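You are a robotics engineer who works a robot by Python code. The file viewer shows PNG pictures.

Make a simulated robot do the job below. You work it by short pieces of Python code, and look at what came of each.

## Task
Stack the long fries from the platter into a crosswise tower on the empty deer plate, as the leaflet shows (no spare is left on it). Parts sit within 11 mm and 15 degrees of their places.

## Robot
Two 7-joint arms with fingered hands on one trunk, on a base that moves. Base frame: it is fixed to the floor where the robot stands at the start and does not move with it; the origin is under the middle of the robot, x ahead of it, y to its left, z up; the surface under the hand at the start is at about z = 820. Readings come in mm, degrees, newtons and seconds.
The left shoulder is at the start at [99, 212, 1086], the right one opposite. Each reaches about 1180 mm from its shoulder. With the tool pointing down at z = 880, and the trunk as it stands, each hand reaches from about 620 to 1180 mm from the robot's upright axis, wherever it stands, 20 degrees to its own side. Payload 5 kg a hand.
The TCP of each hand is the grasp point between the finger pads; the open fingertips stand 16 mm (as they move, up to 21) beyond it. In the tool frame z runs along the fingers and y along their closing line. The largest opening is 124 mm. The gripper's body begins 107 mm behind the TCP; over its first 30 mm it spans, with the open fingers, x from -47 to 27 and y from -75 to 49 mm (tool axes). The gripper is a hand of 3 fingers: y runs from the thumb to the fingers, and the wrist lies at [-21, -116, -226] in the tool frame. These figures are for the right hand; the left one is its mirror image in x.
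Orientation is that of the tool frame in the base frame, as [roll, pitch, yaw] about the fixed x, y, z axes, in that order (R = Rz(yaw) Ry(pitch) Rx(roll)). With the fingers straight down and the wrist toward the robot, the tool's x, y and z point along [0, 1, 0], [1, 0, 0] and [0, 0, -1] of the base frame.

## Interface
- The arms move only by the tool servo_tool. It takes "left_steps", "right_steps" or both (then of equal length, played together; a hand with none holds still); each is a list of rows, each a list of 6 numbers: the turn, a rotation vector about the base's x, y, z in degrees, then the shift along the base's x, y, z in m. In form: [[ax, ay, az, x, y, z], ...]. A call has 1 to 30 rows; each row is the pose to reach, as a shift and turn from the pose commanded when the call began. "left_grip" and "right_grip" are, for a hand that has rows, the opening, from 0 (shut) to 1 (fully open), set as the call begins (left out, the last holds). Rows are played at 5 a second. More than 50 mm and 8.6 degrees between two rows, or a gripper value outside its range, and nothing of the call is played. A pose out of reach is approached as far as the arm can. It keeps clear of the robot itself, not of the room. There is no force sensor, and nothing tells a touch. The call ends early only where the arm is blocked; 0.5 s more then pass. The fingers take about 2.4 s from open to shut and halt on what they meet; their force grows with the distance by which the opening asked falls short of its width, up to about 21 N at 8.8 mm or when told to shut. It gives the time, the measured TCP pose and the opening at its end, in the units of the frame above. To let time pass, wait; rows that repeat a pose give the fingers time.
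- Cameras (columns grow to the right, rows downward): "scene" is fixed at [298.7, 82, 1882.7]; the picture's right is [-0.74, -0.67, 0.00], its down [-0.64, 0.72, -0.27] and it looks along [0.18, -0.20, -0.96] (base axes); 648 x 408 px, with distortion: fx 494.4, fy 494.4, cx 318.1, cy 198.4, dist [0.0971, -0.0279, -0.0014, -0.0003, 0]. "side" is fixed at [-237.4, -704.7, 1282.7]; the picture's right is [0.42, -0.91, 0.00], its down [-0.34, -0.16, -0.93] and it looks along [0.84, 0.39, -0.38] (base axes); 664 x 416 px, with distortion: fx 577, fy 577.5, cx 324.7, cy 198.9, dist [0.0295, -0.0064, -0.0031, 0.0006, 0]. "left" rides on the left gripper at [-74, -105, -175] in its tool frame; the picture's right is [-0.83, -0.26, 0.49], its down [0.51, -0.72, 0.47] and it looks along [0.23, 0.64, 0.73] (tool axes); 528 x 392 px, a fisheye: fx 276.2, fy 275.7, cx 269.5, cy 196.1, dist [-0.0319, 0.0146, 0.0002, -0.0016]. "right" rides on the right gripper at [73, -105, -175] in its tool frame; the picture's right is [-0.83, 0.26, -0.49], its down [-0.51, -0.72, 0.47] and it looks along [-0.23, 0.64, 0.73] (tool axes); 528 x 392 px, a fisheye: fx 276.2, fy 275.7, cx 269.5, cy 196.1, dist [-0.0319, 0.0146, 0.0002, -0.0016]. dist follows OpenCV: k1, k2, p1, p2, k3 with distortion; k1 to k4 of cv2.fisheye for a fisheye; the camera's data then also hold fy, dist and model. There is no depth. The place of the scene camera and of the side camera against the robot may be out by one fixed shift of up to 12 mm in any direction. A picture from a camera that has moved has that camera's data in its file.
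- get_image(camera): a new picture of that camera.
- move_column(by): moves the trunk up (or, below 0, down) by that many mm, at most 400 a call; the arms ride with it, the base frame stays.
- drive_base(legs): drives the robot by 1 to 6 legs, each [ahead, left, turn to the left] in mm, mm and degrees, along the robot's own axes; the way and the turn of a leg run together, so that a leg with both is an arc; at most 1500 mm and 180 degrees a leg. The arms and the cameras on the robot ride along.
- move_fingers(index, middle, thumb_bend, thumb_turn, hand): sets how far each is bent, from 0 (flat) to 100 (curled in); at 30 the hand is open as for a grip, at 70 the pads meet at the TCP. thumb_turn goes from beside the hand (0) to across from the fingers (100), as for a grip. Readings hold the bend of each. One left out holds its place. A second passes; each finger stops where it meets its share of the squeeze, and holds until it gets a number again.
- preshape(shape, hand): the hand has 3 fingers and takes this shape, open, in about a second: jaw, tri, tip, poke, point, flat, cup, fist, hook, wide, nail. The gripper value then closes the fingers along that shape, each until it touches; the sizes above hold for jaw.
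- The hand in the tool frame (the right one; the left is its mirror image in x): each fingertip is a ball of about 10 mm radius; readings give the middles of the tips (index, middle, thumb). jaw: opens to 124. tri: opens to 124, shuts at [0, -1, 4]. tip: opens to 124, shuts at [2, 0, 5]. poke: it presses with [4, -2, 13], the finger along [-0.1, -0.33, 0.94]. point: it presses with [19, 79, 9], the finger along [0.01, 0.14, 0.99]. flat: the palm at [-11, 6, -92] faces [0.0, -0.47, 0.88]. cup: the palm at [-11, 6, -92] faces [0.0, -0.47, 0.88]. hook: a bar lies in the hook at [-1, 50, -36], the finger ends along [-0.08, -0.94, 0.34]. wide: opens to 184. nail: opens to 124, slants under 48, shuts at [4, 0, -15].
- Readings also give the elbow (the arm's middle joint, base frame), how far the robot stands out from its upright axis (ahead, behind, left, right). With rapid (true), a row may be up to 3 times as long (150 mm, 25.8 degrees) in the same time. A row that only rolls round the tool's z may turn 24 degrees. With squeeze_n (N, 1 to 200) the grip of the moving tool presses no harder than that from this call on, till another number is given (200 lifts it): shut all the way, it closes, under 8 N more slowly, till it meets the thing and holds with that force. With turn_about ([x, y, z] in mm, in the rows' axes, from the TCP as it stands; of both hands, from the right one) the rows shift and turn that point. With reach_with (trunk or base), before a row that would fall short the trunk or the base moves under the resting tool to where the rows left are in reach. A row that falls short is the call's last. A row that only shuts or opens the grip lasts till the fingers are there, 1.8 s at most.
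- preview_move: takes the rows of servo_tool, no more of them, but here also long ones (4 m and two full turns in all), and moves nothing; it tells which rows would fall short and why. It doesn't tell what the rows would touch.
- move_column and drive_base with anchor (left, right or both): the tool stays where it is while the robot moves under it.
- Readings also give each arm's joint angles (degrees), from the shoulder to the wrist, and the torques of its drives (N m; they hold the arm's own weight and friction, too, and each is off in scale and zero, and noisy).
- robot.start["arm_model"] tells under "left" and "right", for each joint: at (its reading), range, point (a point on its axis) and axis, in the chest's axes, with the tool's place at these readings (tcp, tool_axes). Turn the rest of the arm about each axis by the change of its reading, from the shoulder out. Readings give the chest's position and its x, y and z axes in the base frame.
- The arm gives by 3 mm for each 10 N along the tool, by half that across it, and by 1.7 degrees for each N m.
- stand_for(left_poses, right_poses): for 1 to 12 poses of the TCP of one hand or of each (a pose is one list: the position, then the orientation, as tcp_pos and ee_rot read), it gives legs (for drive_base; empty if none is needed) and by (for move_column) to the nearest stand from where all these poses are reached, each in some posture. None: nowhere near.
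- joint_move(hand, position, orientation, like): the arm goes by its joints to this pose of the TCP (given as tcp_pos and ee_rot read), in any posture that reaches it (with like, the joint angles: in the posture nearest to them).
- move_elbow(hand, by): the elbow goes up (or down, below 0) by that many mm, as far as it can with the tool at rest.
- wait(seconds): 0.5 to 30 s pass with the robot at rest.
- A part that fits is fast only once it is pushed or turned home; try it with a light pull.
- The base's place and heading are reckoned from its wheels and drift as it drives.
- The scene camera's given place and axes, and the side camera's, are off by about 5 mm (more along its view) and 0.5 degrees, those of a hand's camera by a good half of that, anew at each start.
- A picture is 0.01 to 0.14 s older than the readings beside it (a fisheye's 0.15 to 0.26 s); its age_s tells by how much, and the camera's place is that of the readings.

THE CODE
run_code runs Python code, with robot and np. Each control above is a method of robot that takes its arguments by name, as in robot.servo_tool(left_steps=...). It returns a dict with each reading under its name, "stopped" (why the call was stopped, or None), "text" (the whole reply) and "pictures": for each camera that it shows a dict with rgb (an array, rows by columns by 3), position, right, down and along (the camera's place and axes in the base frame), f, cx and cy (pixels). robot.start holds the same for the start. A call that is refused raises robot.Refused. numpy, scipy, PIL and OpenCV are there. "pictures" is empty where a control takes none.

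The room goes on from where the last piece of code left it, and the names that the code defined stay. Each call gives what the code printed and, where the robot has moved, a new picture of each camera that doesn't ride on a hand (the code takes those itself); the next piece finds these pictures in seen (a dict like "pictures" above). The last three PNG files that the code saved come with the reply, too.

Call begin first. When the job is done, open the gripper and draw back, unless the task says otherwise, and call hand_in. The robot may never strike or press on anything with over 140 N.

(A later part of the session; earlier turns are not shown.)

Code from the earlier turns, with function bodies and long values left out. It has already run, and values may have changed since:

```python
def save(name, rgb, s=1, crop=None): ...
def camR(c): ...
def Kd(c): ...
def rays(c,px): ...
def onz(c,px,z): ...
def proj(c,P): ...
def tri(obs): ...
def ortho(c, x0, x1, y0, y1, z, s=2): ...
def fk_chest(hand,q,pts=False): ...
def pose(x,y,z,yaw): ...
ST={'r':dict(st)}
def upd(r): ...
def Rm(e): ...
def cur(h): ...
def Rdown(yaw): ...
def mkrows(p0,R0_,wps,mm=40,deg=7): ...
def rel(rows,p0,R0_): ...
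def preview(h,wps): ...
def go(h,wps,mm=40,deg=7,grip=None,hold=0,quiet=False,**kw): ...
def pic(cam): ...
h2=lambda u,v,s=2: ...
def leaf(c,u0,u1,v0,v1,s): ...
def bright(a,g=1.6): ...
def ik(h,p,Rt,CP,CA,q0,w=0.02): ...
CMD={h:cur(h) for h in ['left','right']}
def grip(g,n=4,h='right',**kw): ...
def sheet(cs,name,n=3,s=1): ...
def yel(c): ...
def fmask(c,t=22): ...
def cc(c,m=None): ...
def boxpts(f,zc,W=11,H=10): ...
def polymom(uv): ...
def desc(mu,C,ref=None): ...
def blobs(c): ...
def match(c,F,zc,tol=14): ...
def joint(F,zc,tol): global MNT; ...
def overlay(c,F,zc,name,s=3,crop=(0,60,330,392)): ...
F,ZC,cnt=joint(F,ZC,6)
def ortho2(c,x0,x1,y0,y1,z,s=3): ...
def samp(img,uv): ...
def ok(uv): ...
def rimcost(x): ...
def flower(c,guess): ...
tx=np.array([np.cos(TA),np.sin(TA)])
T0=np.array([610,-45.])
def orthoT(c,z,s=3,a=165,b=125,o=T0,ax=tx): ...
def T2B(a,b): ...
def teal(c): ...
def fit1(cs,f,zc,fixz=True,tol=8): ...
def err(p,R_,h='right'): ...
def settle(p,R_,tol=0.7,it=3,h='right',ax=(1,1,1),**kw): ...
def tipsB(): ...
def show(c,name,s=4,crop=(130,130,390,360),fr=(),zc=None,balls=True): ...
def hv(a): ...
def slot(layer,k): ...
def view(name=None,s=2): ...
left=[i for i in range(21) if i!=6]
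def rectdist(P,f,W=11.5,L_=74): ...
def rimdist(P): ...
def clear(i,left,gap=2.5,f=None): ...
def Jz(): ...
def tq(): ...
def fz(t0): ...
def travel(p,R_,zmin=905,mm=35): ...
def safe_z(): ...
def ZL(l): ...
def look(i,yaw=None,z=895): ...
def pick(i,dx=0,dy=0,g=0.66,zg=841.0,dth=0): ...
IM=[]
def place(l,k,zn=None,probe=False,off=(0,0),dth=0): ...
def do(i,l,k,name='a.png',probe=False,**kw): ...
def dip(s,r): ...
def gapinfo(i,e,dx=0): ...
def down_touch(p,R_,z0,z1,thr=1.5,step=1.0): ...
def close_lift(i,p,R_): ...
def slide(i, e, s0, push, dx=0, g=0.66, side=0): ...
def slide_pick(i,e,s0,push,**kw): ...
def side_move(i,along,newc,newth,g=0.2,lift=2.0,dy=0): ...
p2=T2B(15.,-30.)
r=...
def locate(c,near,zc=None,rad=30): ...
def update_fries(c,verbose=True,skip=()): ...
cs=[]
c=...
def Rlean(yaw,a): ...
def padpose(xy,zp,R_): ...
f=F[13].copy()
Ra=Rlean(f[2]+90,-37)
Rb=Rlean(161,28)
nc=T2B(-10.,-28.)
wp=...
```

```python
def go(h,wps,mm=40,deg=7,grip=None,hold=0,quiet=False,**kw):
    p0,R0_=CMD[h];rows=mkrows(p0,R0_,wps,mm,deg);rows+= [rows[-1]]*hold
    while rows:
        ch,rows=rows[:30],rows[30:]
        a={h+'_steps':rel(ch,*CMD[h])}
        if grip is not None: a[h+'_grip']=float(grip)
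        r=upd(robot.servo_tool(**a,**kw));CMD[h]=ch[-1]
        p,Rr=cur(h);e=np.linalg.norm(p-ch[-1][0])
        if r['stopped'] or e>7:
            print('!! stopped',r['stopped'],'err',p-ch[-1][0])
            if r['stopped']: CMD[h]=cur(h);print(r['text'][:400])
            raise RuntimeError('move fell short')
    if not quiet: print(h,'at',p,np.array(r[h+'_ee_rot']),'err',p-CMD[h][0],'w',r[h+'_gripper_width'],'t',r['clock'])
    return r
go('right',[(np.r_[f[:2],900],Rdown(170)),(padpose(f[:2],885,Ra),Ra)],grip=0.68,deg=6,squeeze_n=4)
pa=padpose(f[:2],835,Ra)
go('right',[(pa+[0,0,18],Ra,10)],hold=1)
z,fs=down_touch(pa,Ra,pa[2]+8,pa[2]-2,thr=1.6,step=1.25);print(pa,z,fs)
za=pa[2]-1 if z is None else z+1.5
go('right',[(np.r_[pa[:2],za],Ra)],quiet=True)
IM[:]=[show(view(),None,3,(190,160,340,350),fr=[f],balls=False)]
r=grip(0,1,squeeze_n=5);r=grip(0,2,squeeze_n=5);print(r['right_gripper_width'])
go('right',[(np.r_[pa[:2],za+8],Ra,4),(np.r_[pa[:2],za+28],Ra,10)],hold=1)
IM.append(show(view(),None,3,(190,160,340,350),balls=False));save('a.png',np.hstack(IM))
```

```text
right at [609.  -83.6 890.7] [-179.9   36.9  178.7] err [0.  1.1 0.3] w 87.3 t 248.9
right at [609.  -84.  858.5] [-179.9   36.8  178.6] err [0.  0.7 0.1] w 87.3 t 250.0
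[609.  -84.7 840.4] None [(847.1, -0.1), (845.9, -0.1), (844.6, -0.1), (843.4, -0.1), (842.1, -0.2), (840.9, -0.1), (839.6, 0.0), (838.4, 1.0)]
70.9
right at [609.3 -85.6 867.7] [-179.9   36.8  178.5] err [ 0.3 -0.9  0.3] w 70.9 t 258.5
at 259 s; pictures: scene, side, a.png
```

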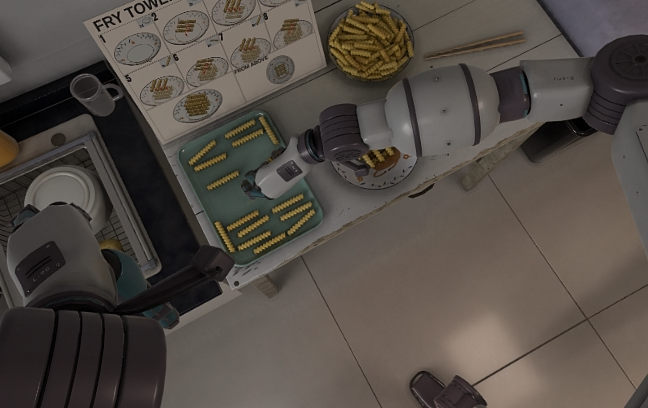

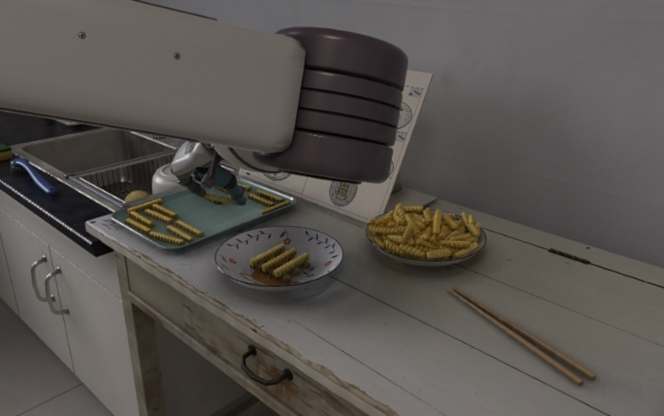

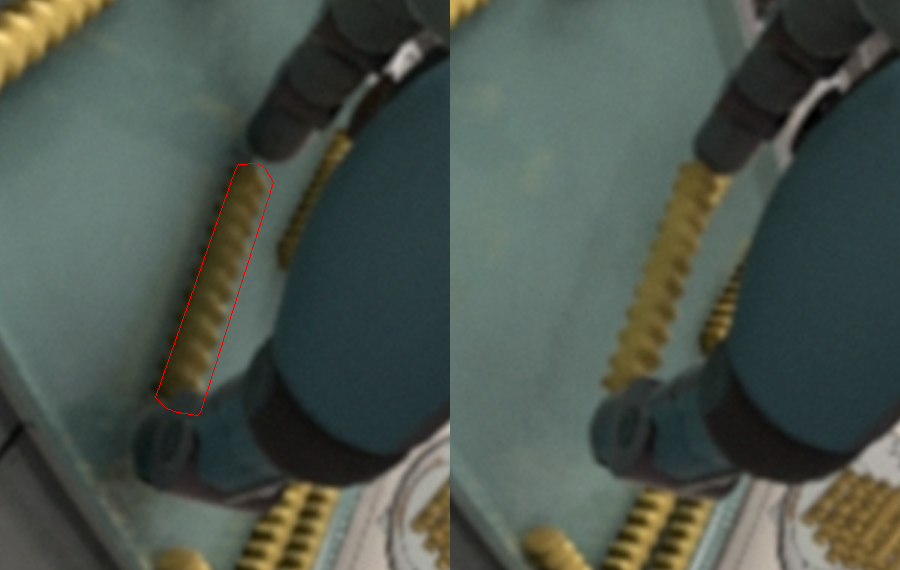

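```python
pb=padpose(nc,835,Rb)
go('right',[(pb+[0,0,28],Rb)],deg=5,hold=1)
IM[:]=[show(view(),None,3,(190,160,340,350),balls=False)]
go('right',[(pb+[0,0,12],Rb,6)],hold=1,quiet=True)
z,fs=down_touch(pb,Rb,pb[2]+5,pb[2]-1.5,thr=1.2,step=1.0);print(pb,z,fs)
zb=pb[2]-1 if z is None else z+1.0
go('right',[(np.r_[pb[:2],zb],Rb)],quiet=True)
IM.append(show(view(),None,3,(190,160,340,350),balls=False))
grip(0.7,4,squeeze_n=4)
go('right',[(np.r_[pb[:2],zb+16],Rb,5),(np.r_[pb[:2],890],Rb,15),(np.r_[nc+tx*35,895],Rdown(161))],hold=3)
c=view();F[13]=locate(c,nc);print(F[13],nc);update_fries(c)
IM.append(show(c,None,3,(130,160,330,350),fr=[F[13]],balls=False));save('a.png',np.hstack(IM))
```

```text
right at [595.1 -69.4 871.7] [-179.6  -27.9  160.8] err [ 0.7 -0.1  2.8] w 71.1 t 261.9
[594.4 -69.3 840.9] 839.9157488721548 [(844.9, 0.1), (843.9, 0.1), (842.9, 0.1), (841.9, 0.1), (840.9, 0.6), (839.9, 4.0)]
right at [624.8 -79.1 894.5] [179.7   0.  160.8] err [ 0.2  0.5 -0.5] w 89.2 t 271.6
[588.3 -66.8  69.8  75. ] [591.5 -68.3]
seen [8, 10, 13, 16, 17, 18, 20] median shift [-0.9  0.5 -0. ]
at 272 s; pictures: scene, side, a.png
```

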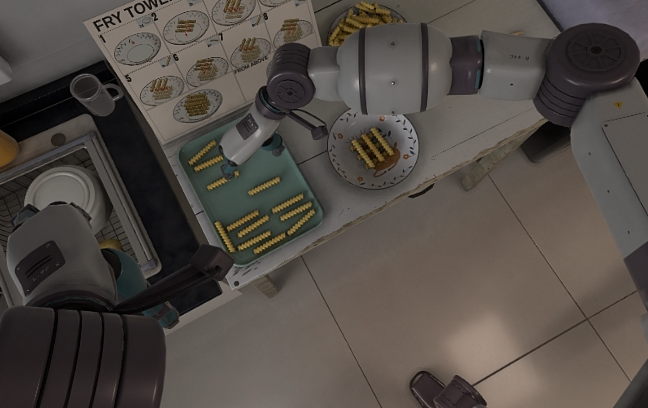

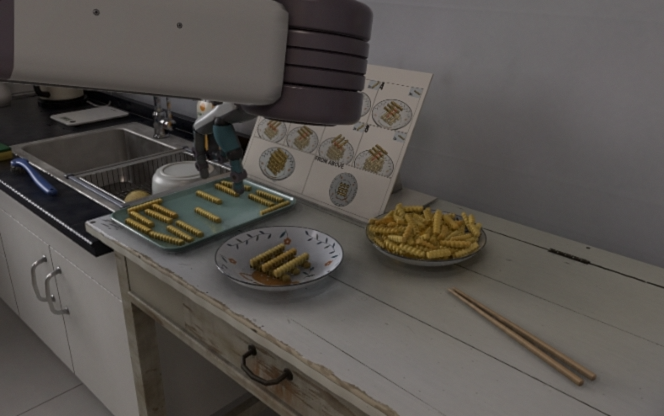

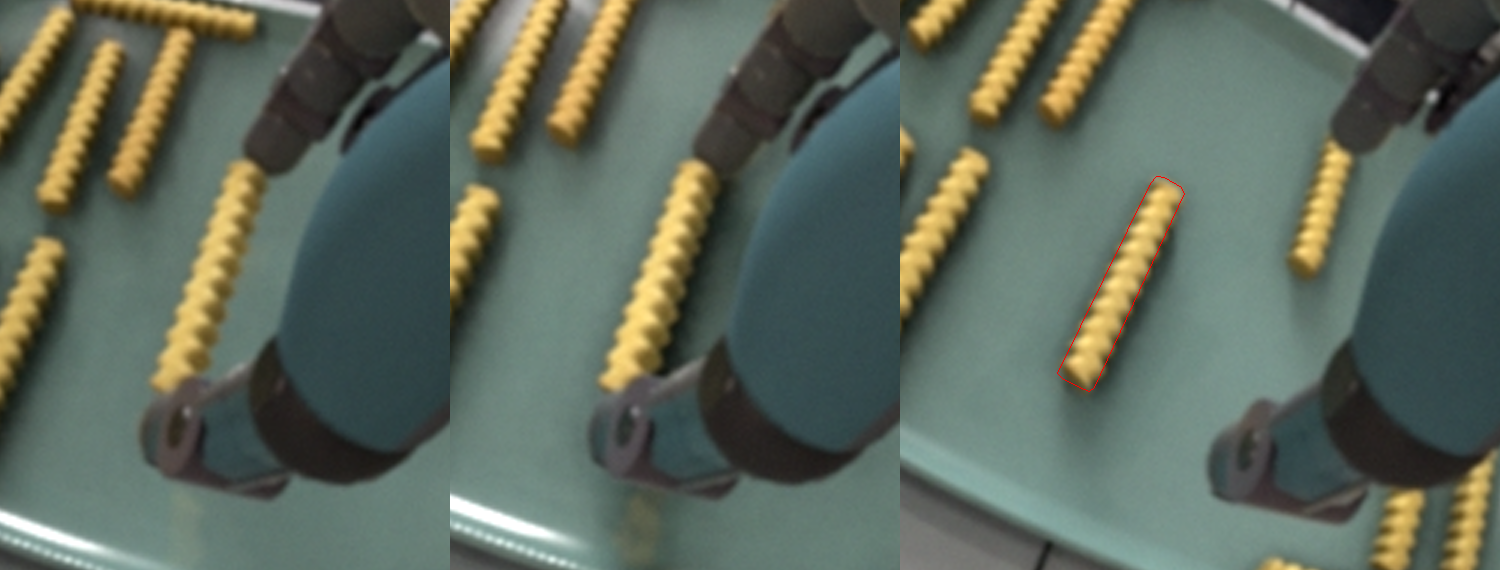

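```python
F[13,:2]+=[0.9,-0.5]
if do(13,2,0,probe=True): print(do(3,2,1,name='b.png'))
```

```text
seen [8, 10, 13, 16, 17, 18, 20] median shift [-1.2  0.7  0.1]
pick 13 force [-0.5, -0.2, 0.1] z 841.3 841.4 width 84.1 71.6 71.6
place 2 0 [(868.0, -0.4), (866.8, -0.1), (865.6, -0.4), (864.4, 0.1), (863.2, -0.0), (862.0, 0.5), (860.8, 1.6)] est [ -0.    0.8 864. ] w 71.4 85.3
seen [3, 8, 9, 10, 16] median shift [-0.2  0.1  0. ]
pick 3 force [0.2, 0.3, -0.4] z 840.1 840.6 width 82.6 71.1 71.1
place 2 1 [(867.0, 0.0), (865.5, -0.1), (864.0, 0.9)] est [  0.4  -0.4 865.3] w 71.0 85.7
True
at 311 s; pictures: scene, side, a.png, b.png
```

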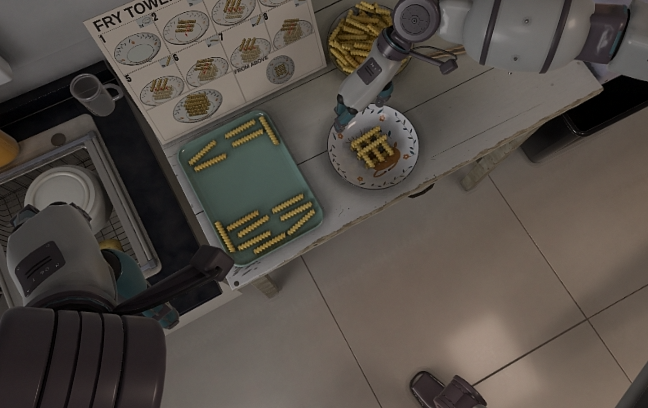

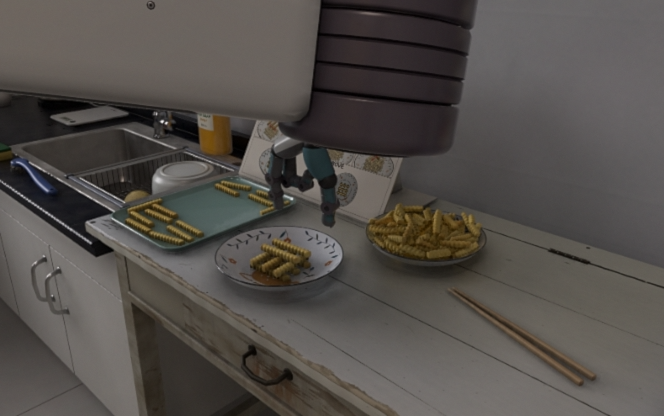

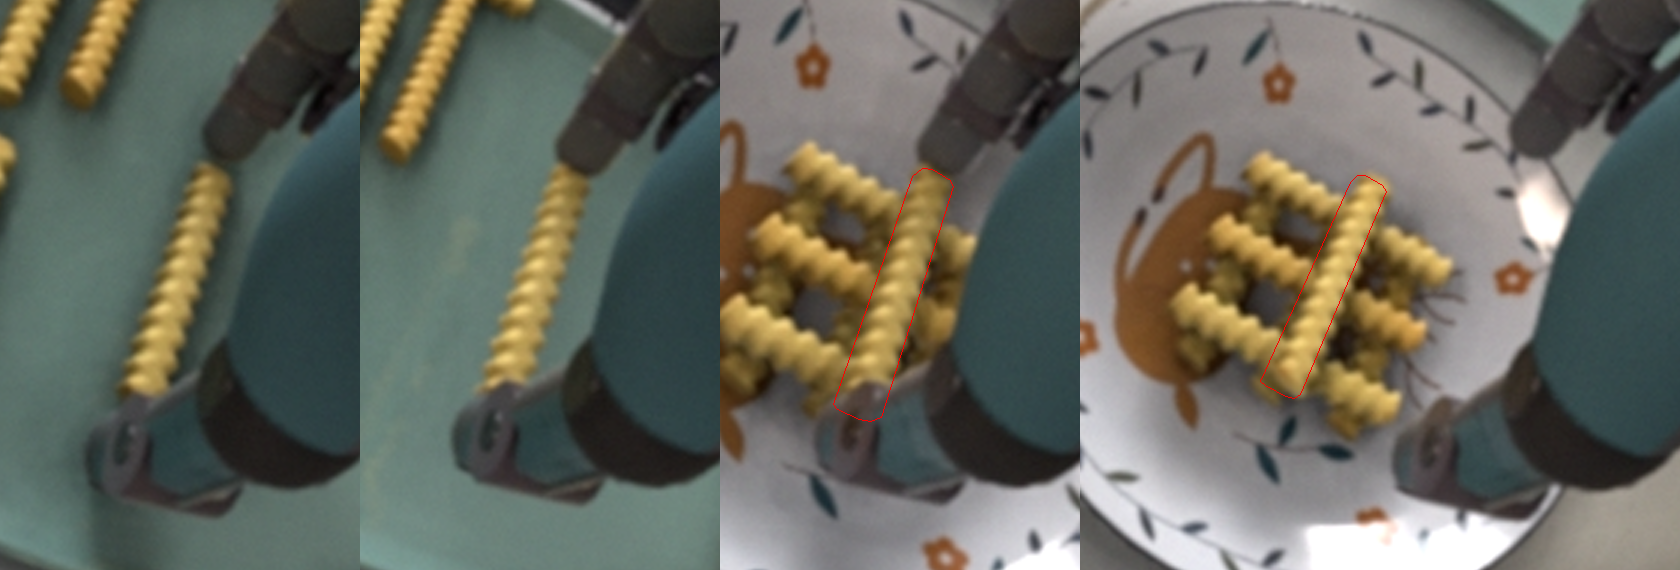

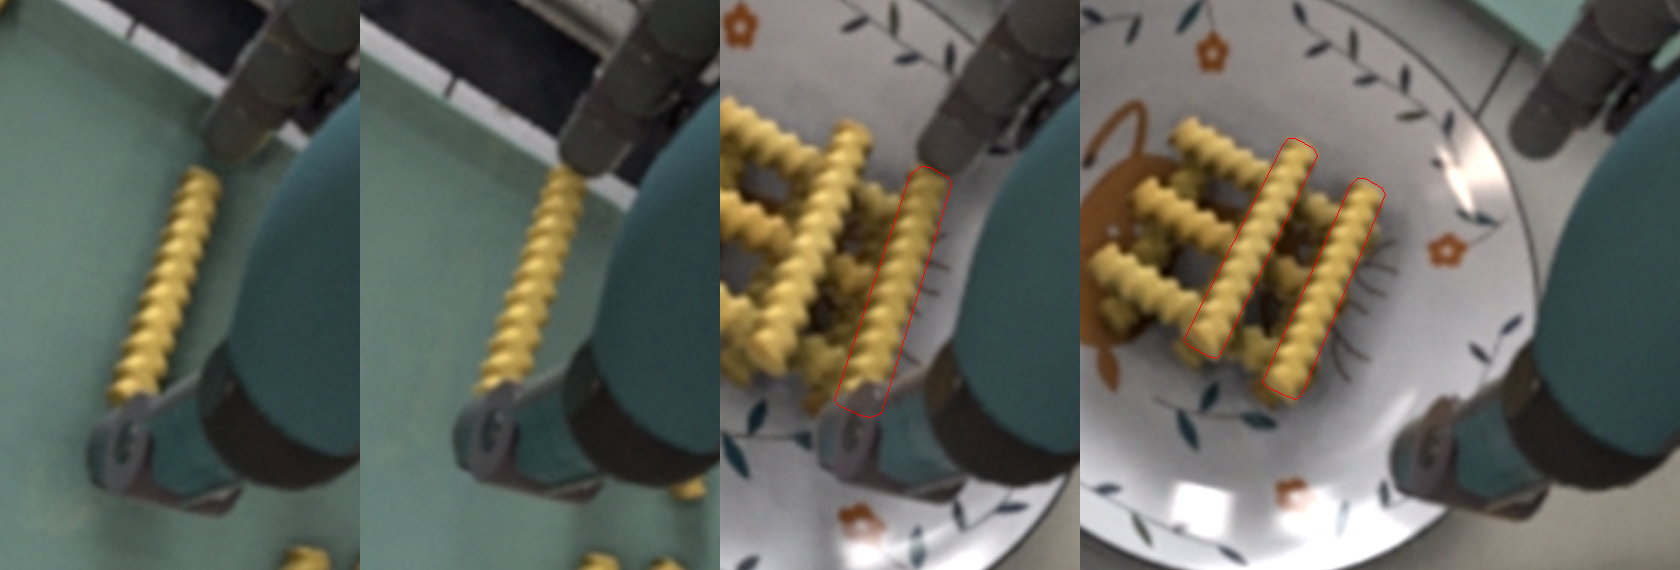

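```python
c=look(20,z=895);print(gapinfo(20,1,1.0),gapinfo(20,-1)[-1])
show(c,'b.png',3,(60,100,330,392),fr=[F[j] for j in left],balls=False)
if slide_pick(20,1,7.5,22,dx=1.0): place(2,-1);save('a.png',np.hstack(IM))
```

```text
seen [0, 1, 11, 12, 20] median shift [-1.2 -0.5  0.1]
[(3.0, 0.5, 10.0, 12.6), (4.0, 1.0, 10.0, 12.0), (5.0, 1.6, 10.0, 11.3), (6.0, 2.4, 10.0, 10.6), (7.0, 3.5, 10.0, 9.8), (8.0, 5.3, 10.0, 9.0), (9.0, 10.0, 10.0, 8.2), (10.0, 10.0, 10.0, 7.4), (11.0, 10.0, 10.0, 6.6), (12.0, 10.0, 10.0, 5.7)] (12.0, 10.0, 10.0, 12.2)
w 83.2 [(851.0, -0.1), (850.0, -0.5), (849.0, -0.2), (848.0, -0.3), (847.0, 0.0), (846.0, 0.4), (845.0, 0.6), (844.0, 1.9)]
[(843.5, -0.4), (842.3, -0.3), (841.0, 0.1)]
pick 20 z 842.4 842.7 width 83.8 71.5 70.9
place 2 -1 [(867.0, 0.0), (865.5, 0.3), (864.0, 1.3)] est [  0.    0.8 865.1] w 70.7 85.6
at 339 s; pictures: scene, side, b.png, a.png
```

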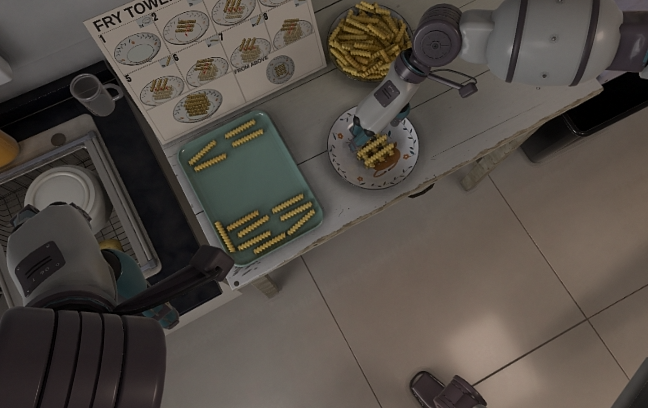

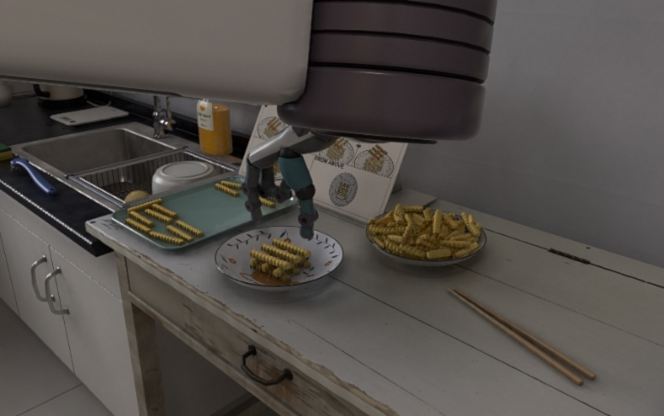

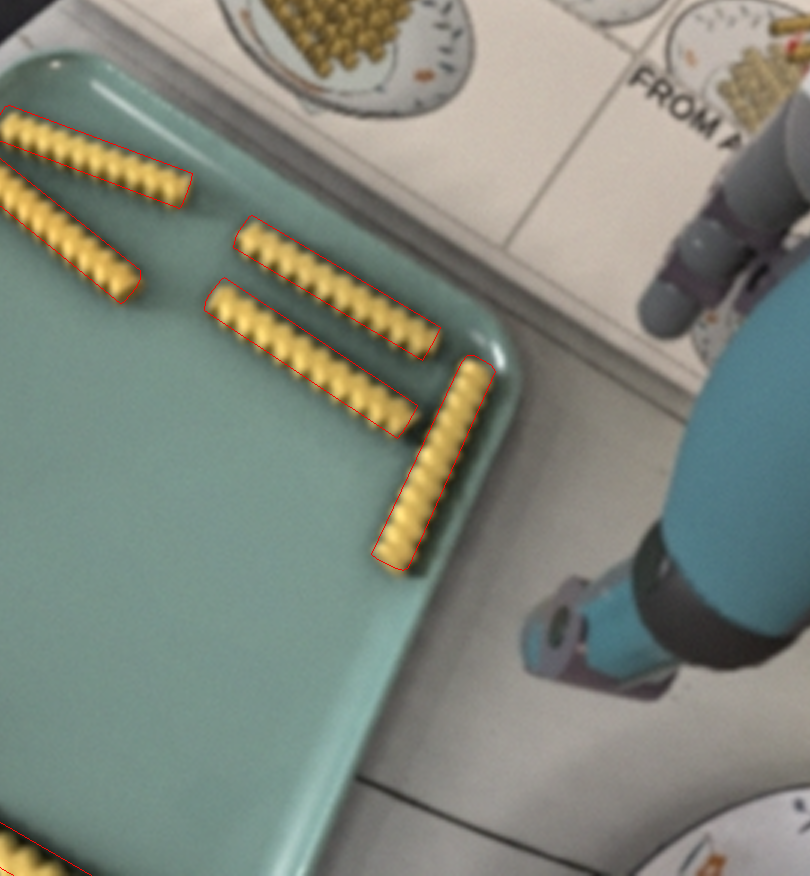

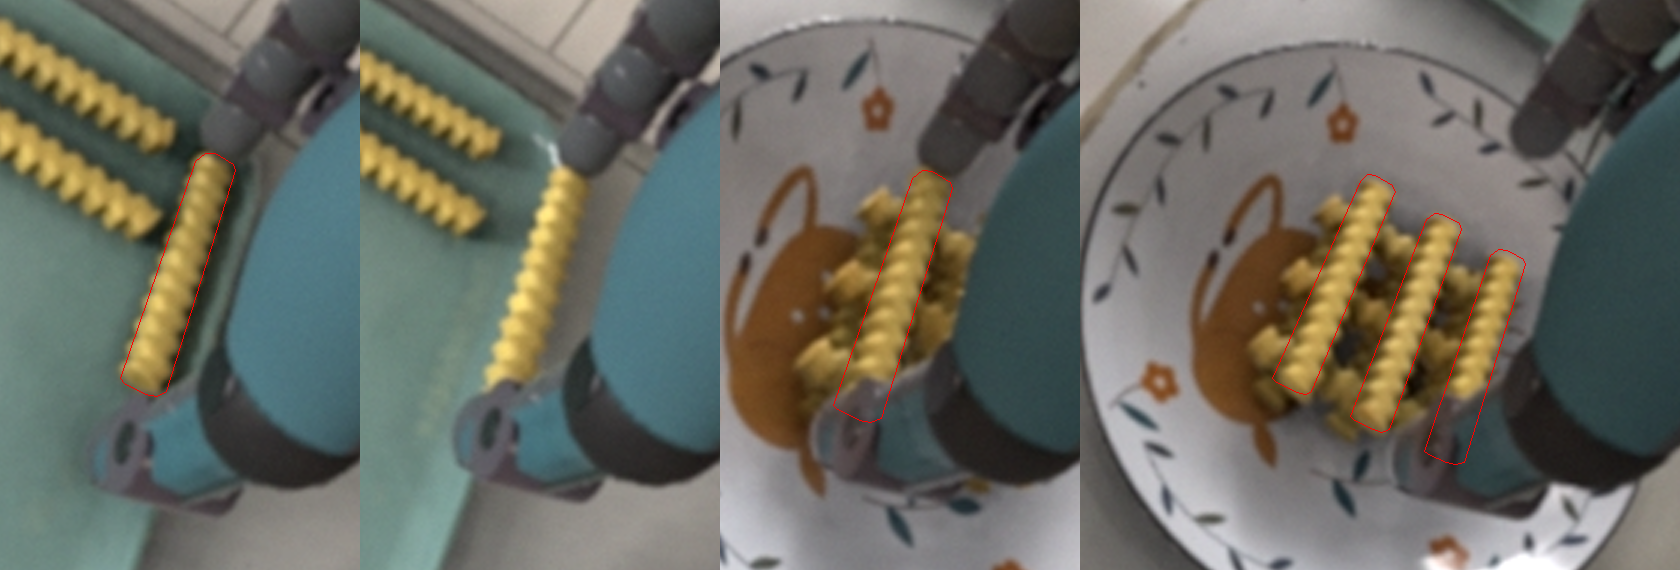

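```python
def look(i,yaw=None,z=895):
    f=F[i];R_=Rdown(f[2]+90 if yaw is None else yaw);p=np.r_[f[:2],z]-R_[:,0]*35
    a=(p[:2]-T0)@tx
    if a>145: p[:2]-=tx*(a-145)
    travel(p,R_,safe_z() if CMD['right'][0][1]<-200 else z);c=view();s=update_fries(c)
    if i not in s: print('fry',i,'not matched')
    return c
print(clear(12,left),clear(11,left))
if do(12,3,0): print(do(11,3,1,name='b.png'))
```

```text
[np.float64(7.2), 1, np.float64(40.4), np.float64(19.9), 11, np.float64(4.7)] [np.float64(5.5), 0, np.float64(15.7), np.float64(15.2), 12, np.float64(8.8)]
seen [0, 1, 8, 10, 11, 12, 16] median shift [-0.5  1.4 -0. ]
pick 12 force [0.7, 0.5, 0.6] z 840.6 841.2 width 83.5 72.7 72.6
place 3 0 [(877.0, -0.4), (875.5, 0.0), (874.0, -0.4)] est [ -0.6  -0.8 874.6] w 71.9 88.2
seen [0, 1, 8, 10, 11, 16] median shift [-0.7  0.6  0. ]
pick 11 force [0.4, 0.2, 0.7] z 842.2 842.2 width 85.9 71.2 71.2
place 3 1 [(877.0, -0.5), (875.5, -0.4), (874.0, -0.2)] est [ -0.5  -0.9 874.6] w 71.2 84.7
True
at 379 s; pictures: scene, side, a.png, b.png
```

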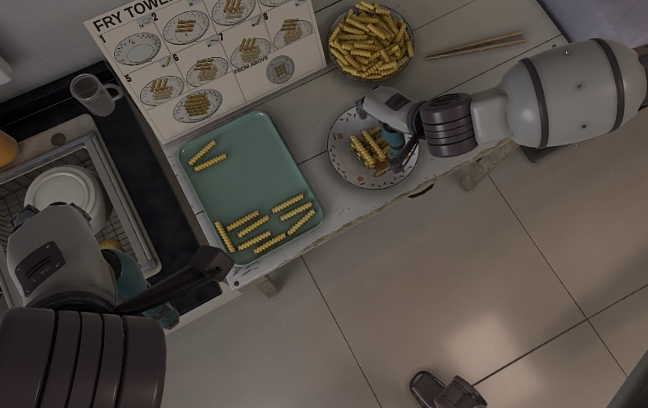

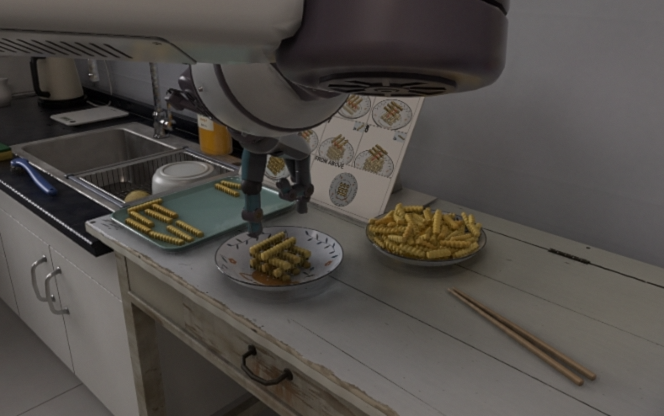

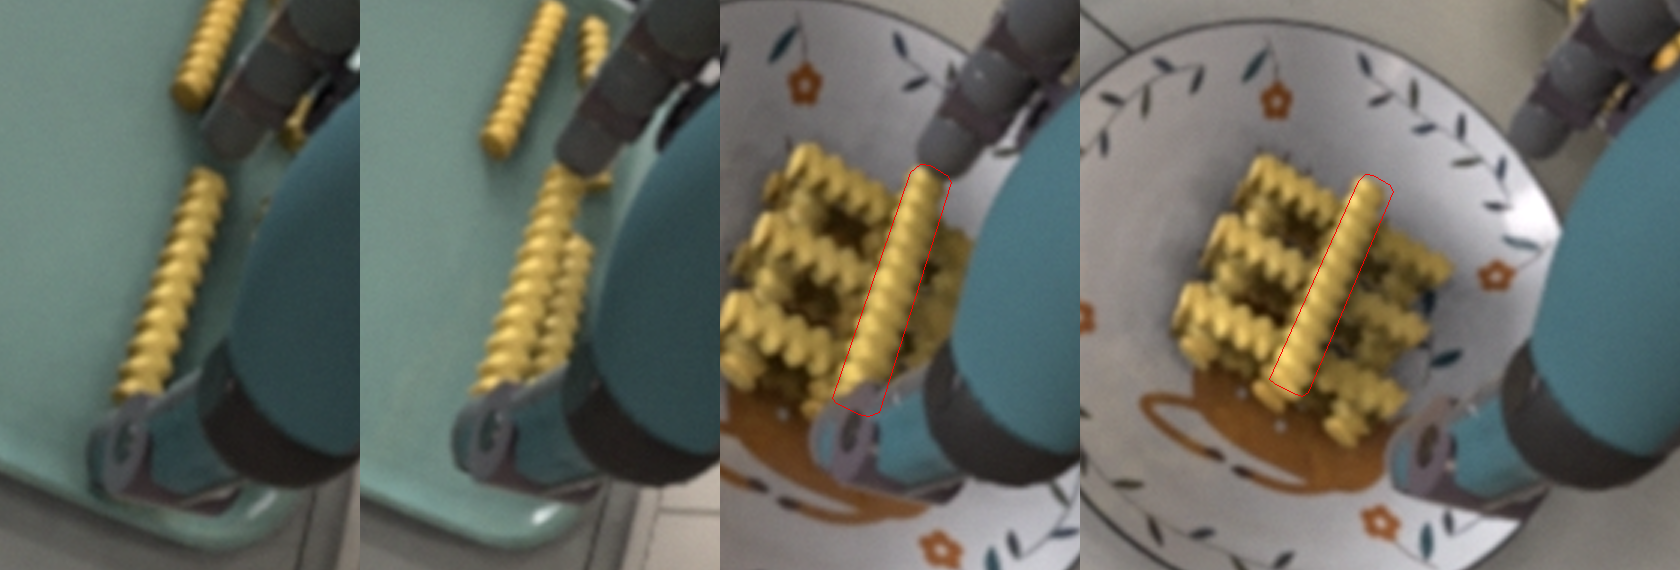

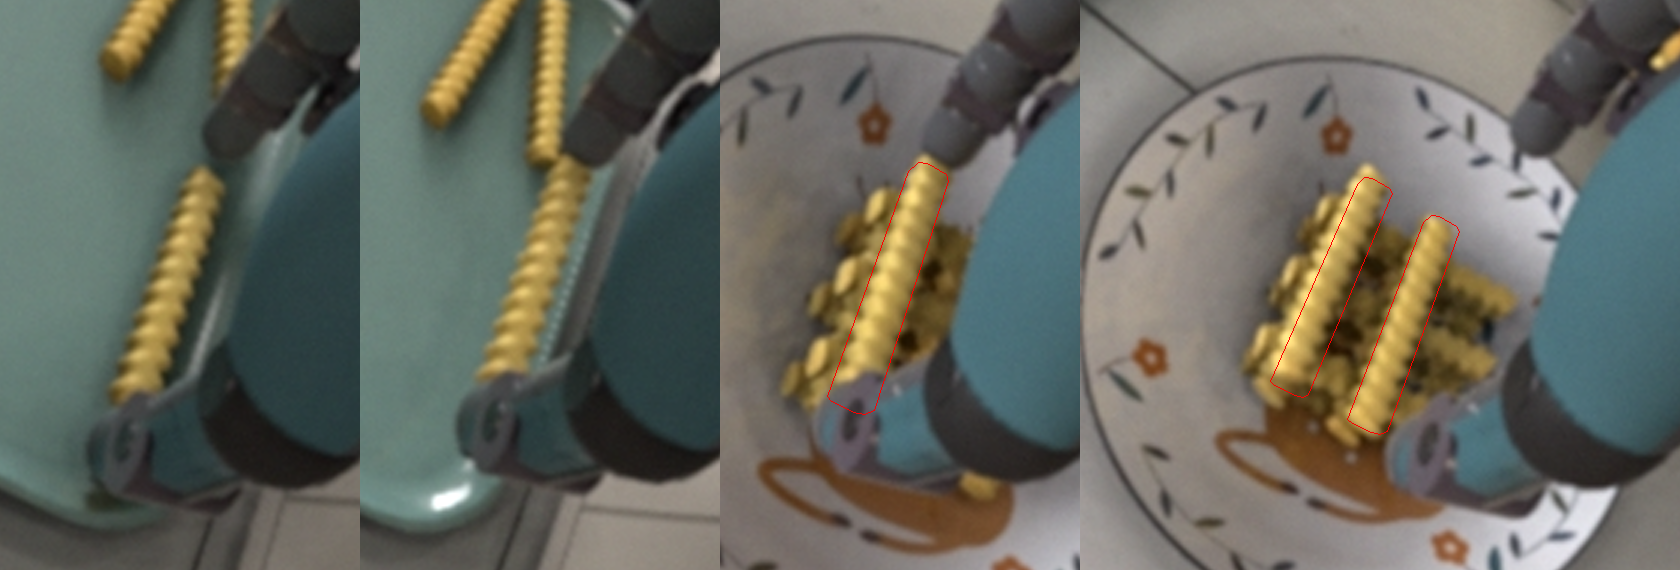

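```python
_place=place
def place(l,k,**kw):
    t=np.array(ST['r']['right_fingertips']);dy=(t[0,1]+t[2,1])/2+2.3;print('in-hand dy',round(dy,1))
    dy=0 if abs(dy)<1.2 else dy
    return _place(l,k,off=-hv(slot(l,k)[2])*dy,**kw)
c=look(1);print(gapinfo(1,1))
if slide_pick(1,1,8,12): place(3,-1);save('a.png',np.hstack(IM))
```

```text
seen [1, 8, 9] median shift [-1.5 -0.2 -0. ]
[(3.0, 0.5, 10.0, 14.8), (4.0, 1.0, 10.0, 13.8), (5.0, 1.6, 10.0, 12.8), (6.0, 2.4, 10.0, 11.8), (7.0, 3.5, 10.0, 10.8), (8.0, 5.3, 10.0, 9.8), (9.0, 10.0, 10.0, 8.8), (10.0, 10.0, 10.0, 7.8), (11.0, 10.0, 10.0, 6.8), (12.0, 10.0, 10.0, 5.8)]
w 81.1 [(851.0, -0.1), (850.0, -0.0), (849.0, -0.2), (848.0, -0.2), (847.0, -0.6), (846.0, 0.1), (845.0, -0.4), (844.0, -0.3), (843.0, -0.5), (842.0, -0.4), (841.0, -0.4)]
pick 1 z 841.8 841.9 width 81.1 70.6 70.6
in-hand dy 0.6
place 3 -1 [(877.0, 0.3), (875.5, 0.7), (874.0, 0.7)] est [ -0.5  -0.  875.8] w 69.9 84.8
at 405 s; pictures: scene, side, a.png
```

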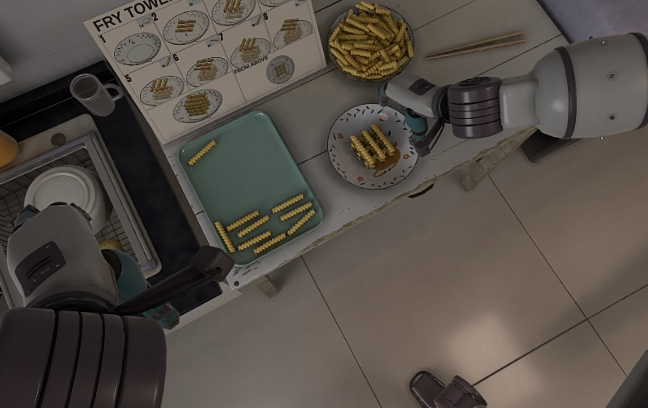

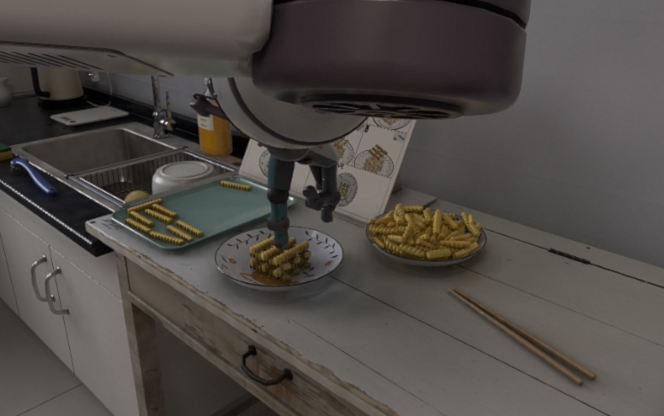

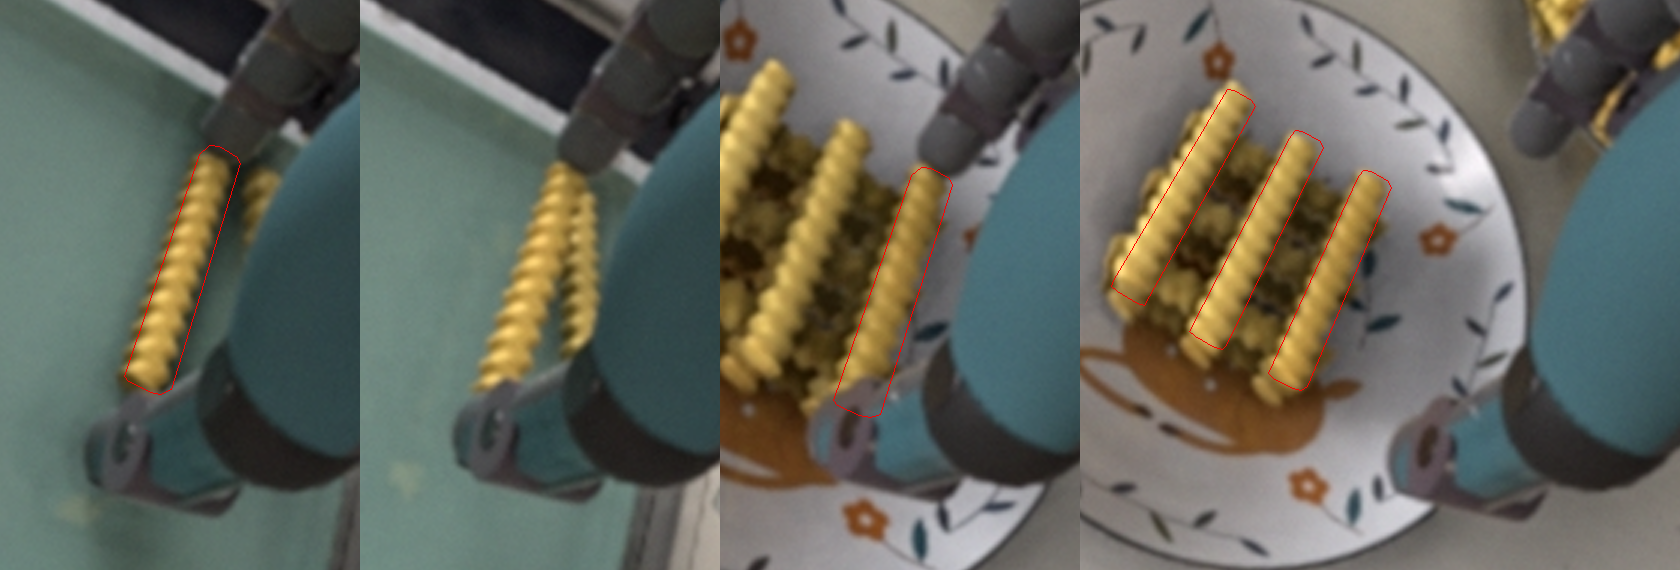

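```python
HL=10.2
c=look(0);print(gapinfo(0,1))
if slide_pick(0,1,7,11):
    place(4,1);save('a.png',np.hstack(IM))
    c=look(19);print(gapinfo(19,-1,-2),gapinfo(19,1,-2));show(c,'b.png',4,(80,140,330,392),fr=[F[j] for j in left],balls=False)
```

```text
seen [0, 8] median shift [0. 0. 0.]
  moved 0 [-1.7 -2.2  0.4] 
  moved 8 [-2.  -2.2  0.2] (far, kept)
[(3.0, 0.5, 10.0, 13.3), (4.0, 1.0, 10.0, 12.3), (5.0, 1.6, 10.0, 11.3), (6.0, 2.4, 10.0, 10.4), (7.0, 3.5, 10.0, 9.4), (8.0, 5.3, 10.0, 8.5), (9.0, 10.0, 10.0, 7.5), (10.0, 10.0, 10.0, 6.5), (11.0, 10.0, 10.0, 5.6), (12.0, 10.0, 10.0, 4.6)]
w 81.1 [(851.0, 0.1), (850.0, -0.3), (849.0, -0.3), (848.0, -0.0), (847.0, 0.2), (846.0, 0.9), (845.0, 1.5), (844.0, -0.3), (843.0, 0.3), (842.0, -0.2), (841.0, -0.1)]
pick 0 z 841.9 842.1 width 81.7 70.1 70.0
in-hand dy 0.3
place 4 1 [(887.8, 0.0), (886.3, 0.2), (884.8, 0.2)] est [  0.7  -0.9 886. ] w 69.7 85.2
seen [19] median shift [0. 0. 0.]
  moved 19 [ 0.6 -1.4 -0.1] 
[(3.0, 0.5, 10.0, 12.7), (4.0, 0.8, 10.0, 12.8), (5.0, 1.3, 10.0, 12.8), (6.0, 2.0, 10.0, 12.8), (7.0, 2.9, 10.0, 12.9), (8.0, 4.0, 10.0, 12.9), (9.0, 5.6, 10.0, 12.9), (10.0, 10.0, 10.0, 13.0), (11.0, 10.0, 10.0, 13.0), (12.0, 10.0, 10.0, 13.1)] [(3.0, 0.5, 10.0, 9.7), (4.0, 1.0, 10.0, 9.7), (5.0, 1.6, 10.0, 9.6), (6.0, 2.4, 10.0, 9.6), (7.0, 3.5, 10.0, 9.5), (8.0, 5.3, 10.0, 9.5), (9.0, 10.0, 10.0, 9.5), (10.0, 10.0, 10.0, 9.4), (11.0, 10.0, 10.0, 9.4), (12.0, 10.0, 10.0, 9.3)]
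at 435 s; pictures: scene, side, a.png, b.png
```

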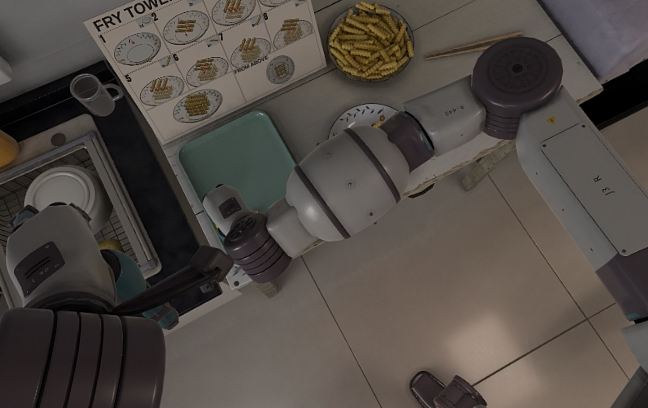

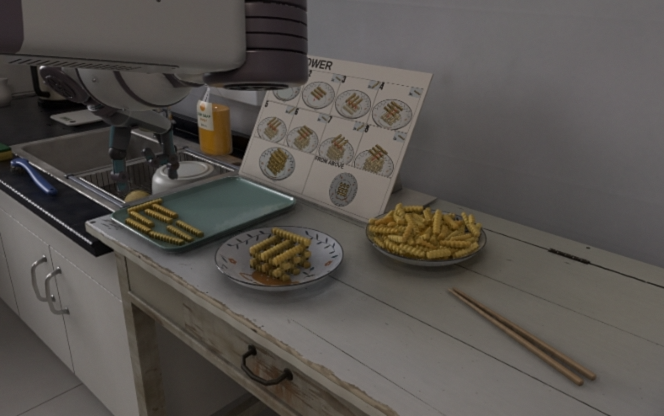

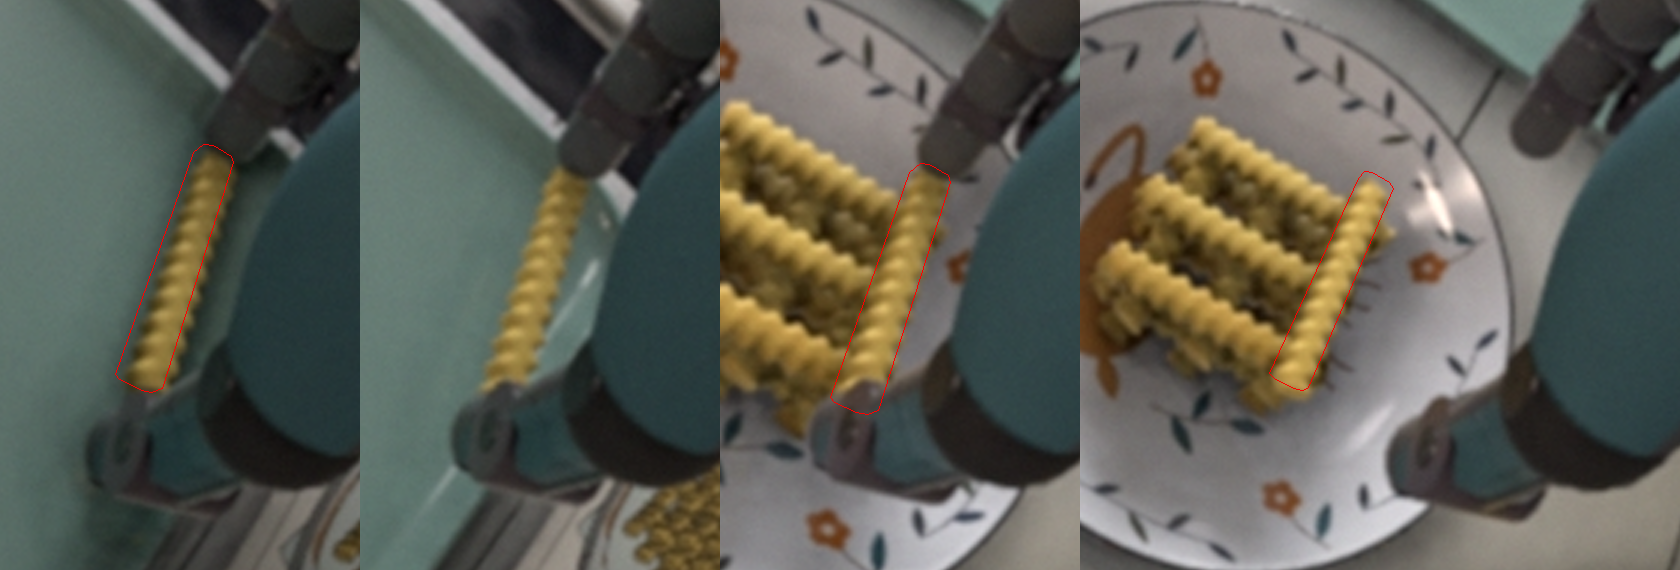

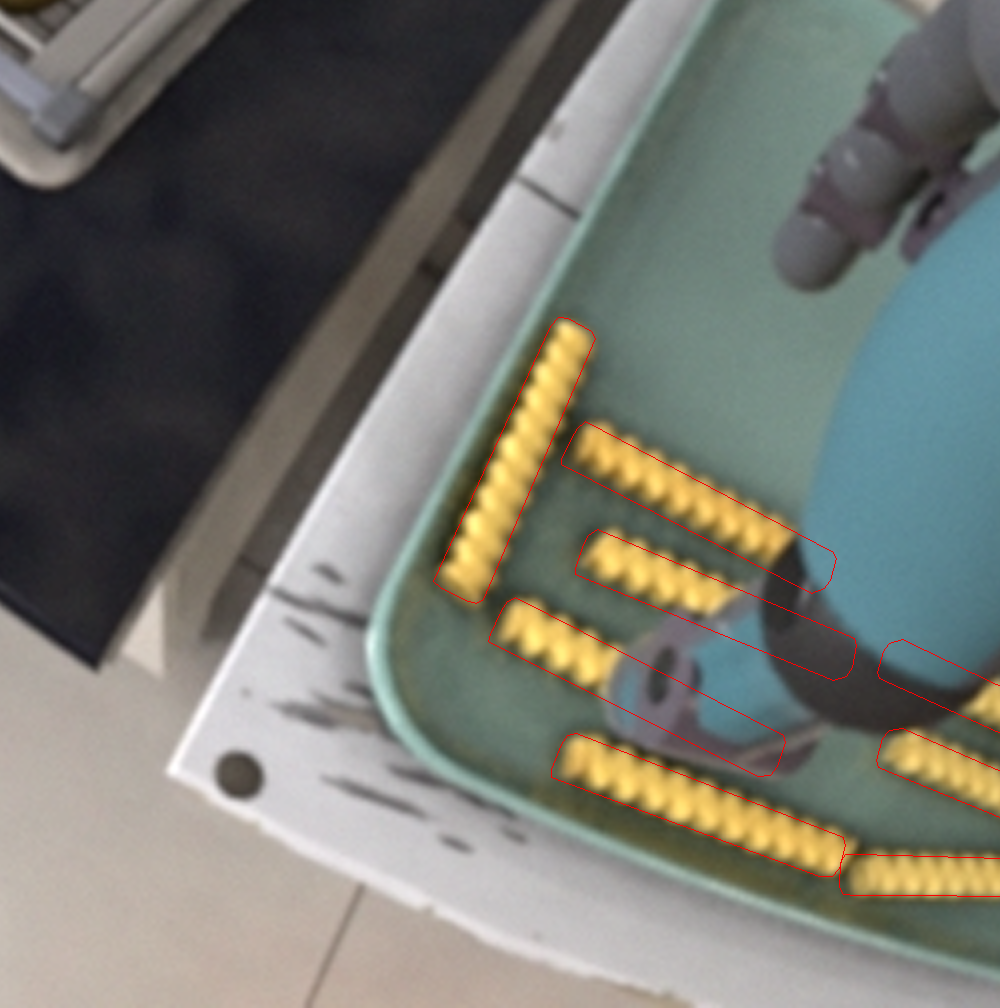

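```python
F[19,:3]=[574.0,72.0,-16.6]
if pick(19,dx=-1.5,dth=-0.8):
    save('b.png',np.hstack(IM),1.5);place(4,0);save('a.png',np.hstack(IM))
```

```text
pick 19 force [-0.4, -0.3, 0.1] z 841.3 841.5 width 80.9 70.1 70.1
in-hand dy 0.5
place 4 0 [(887.8, 0.3), (886.3, -0.0), (884.8, 0.0)] est [  0.5  -1.1 886.3] w 69.6 84.5
at 452 s; pictures: scene, side, b.png, a.png
```

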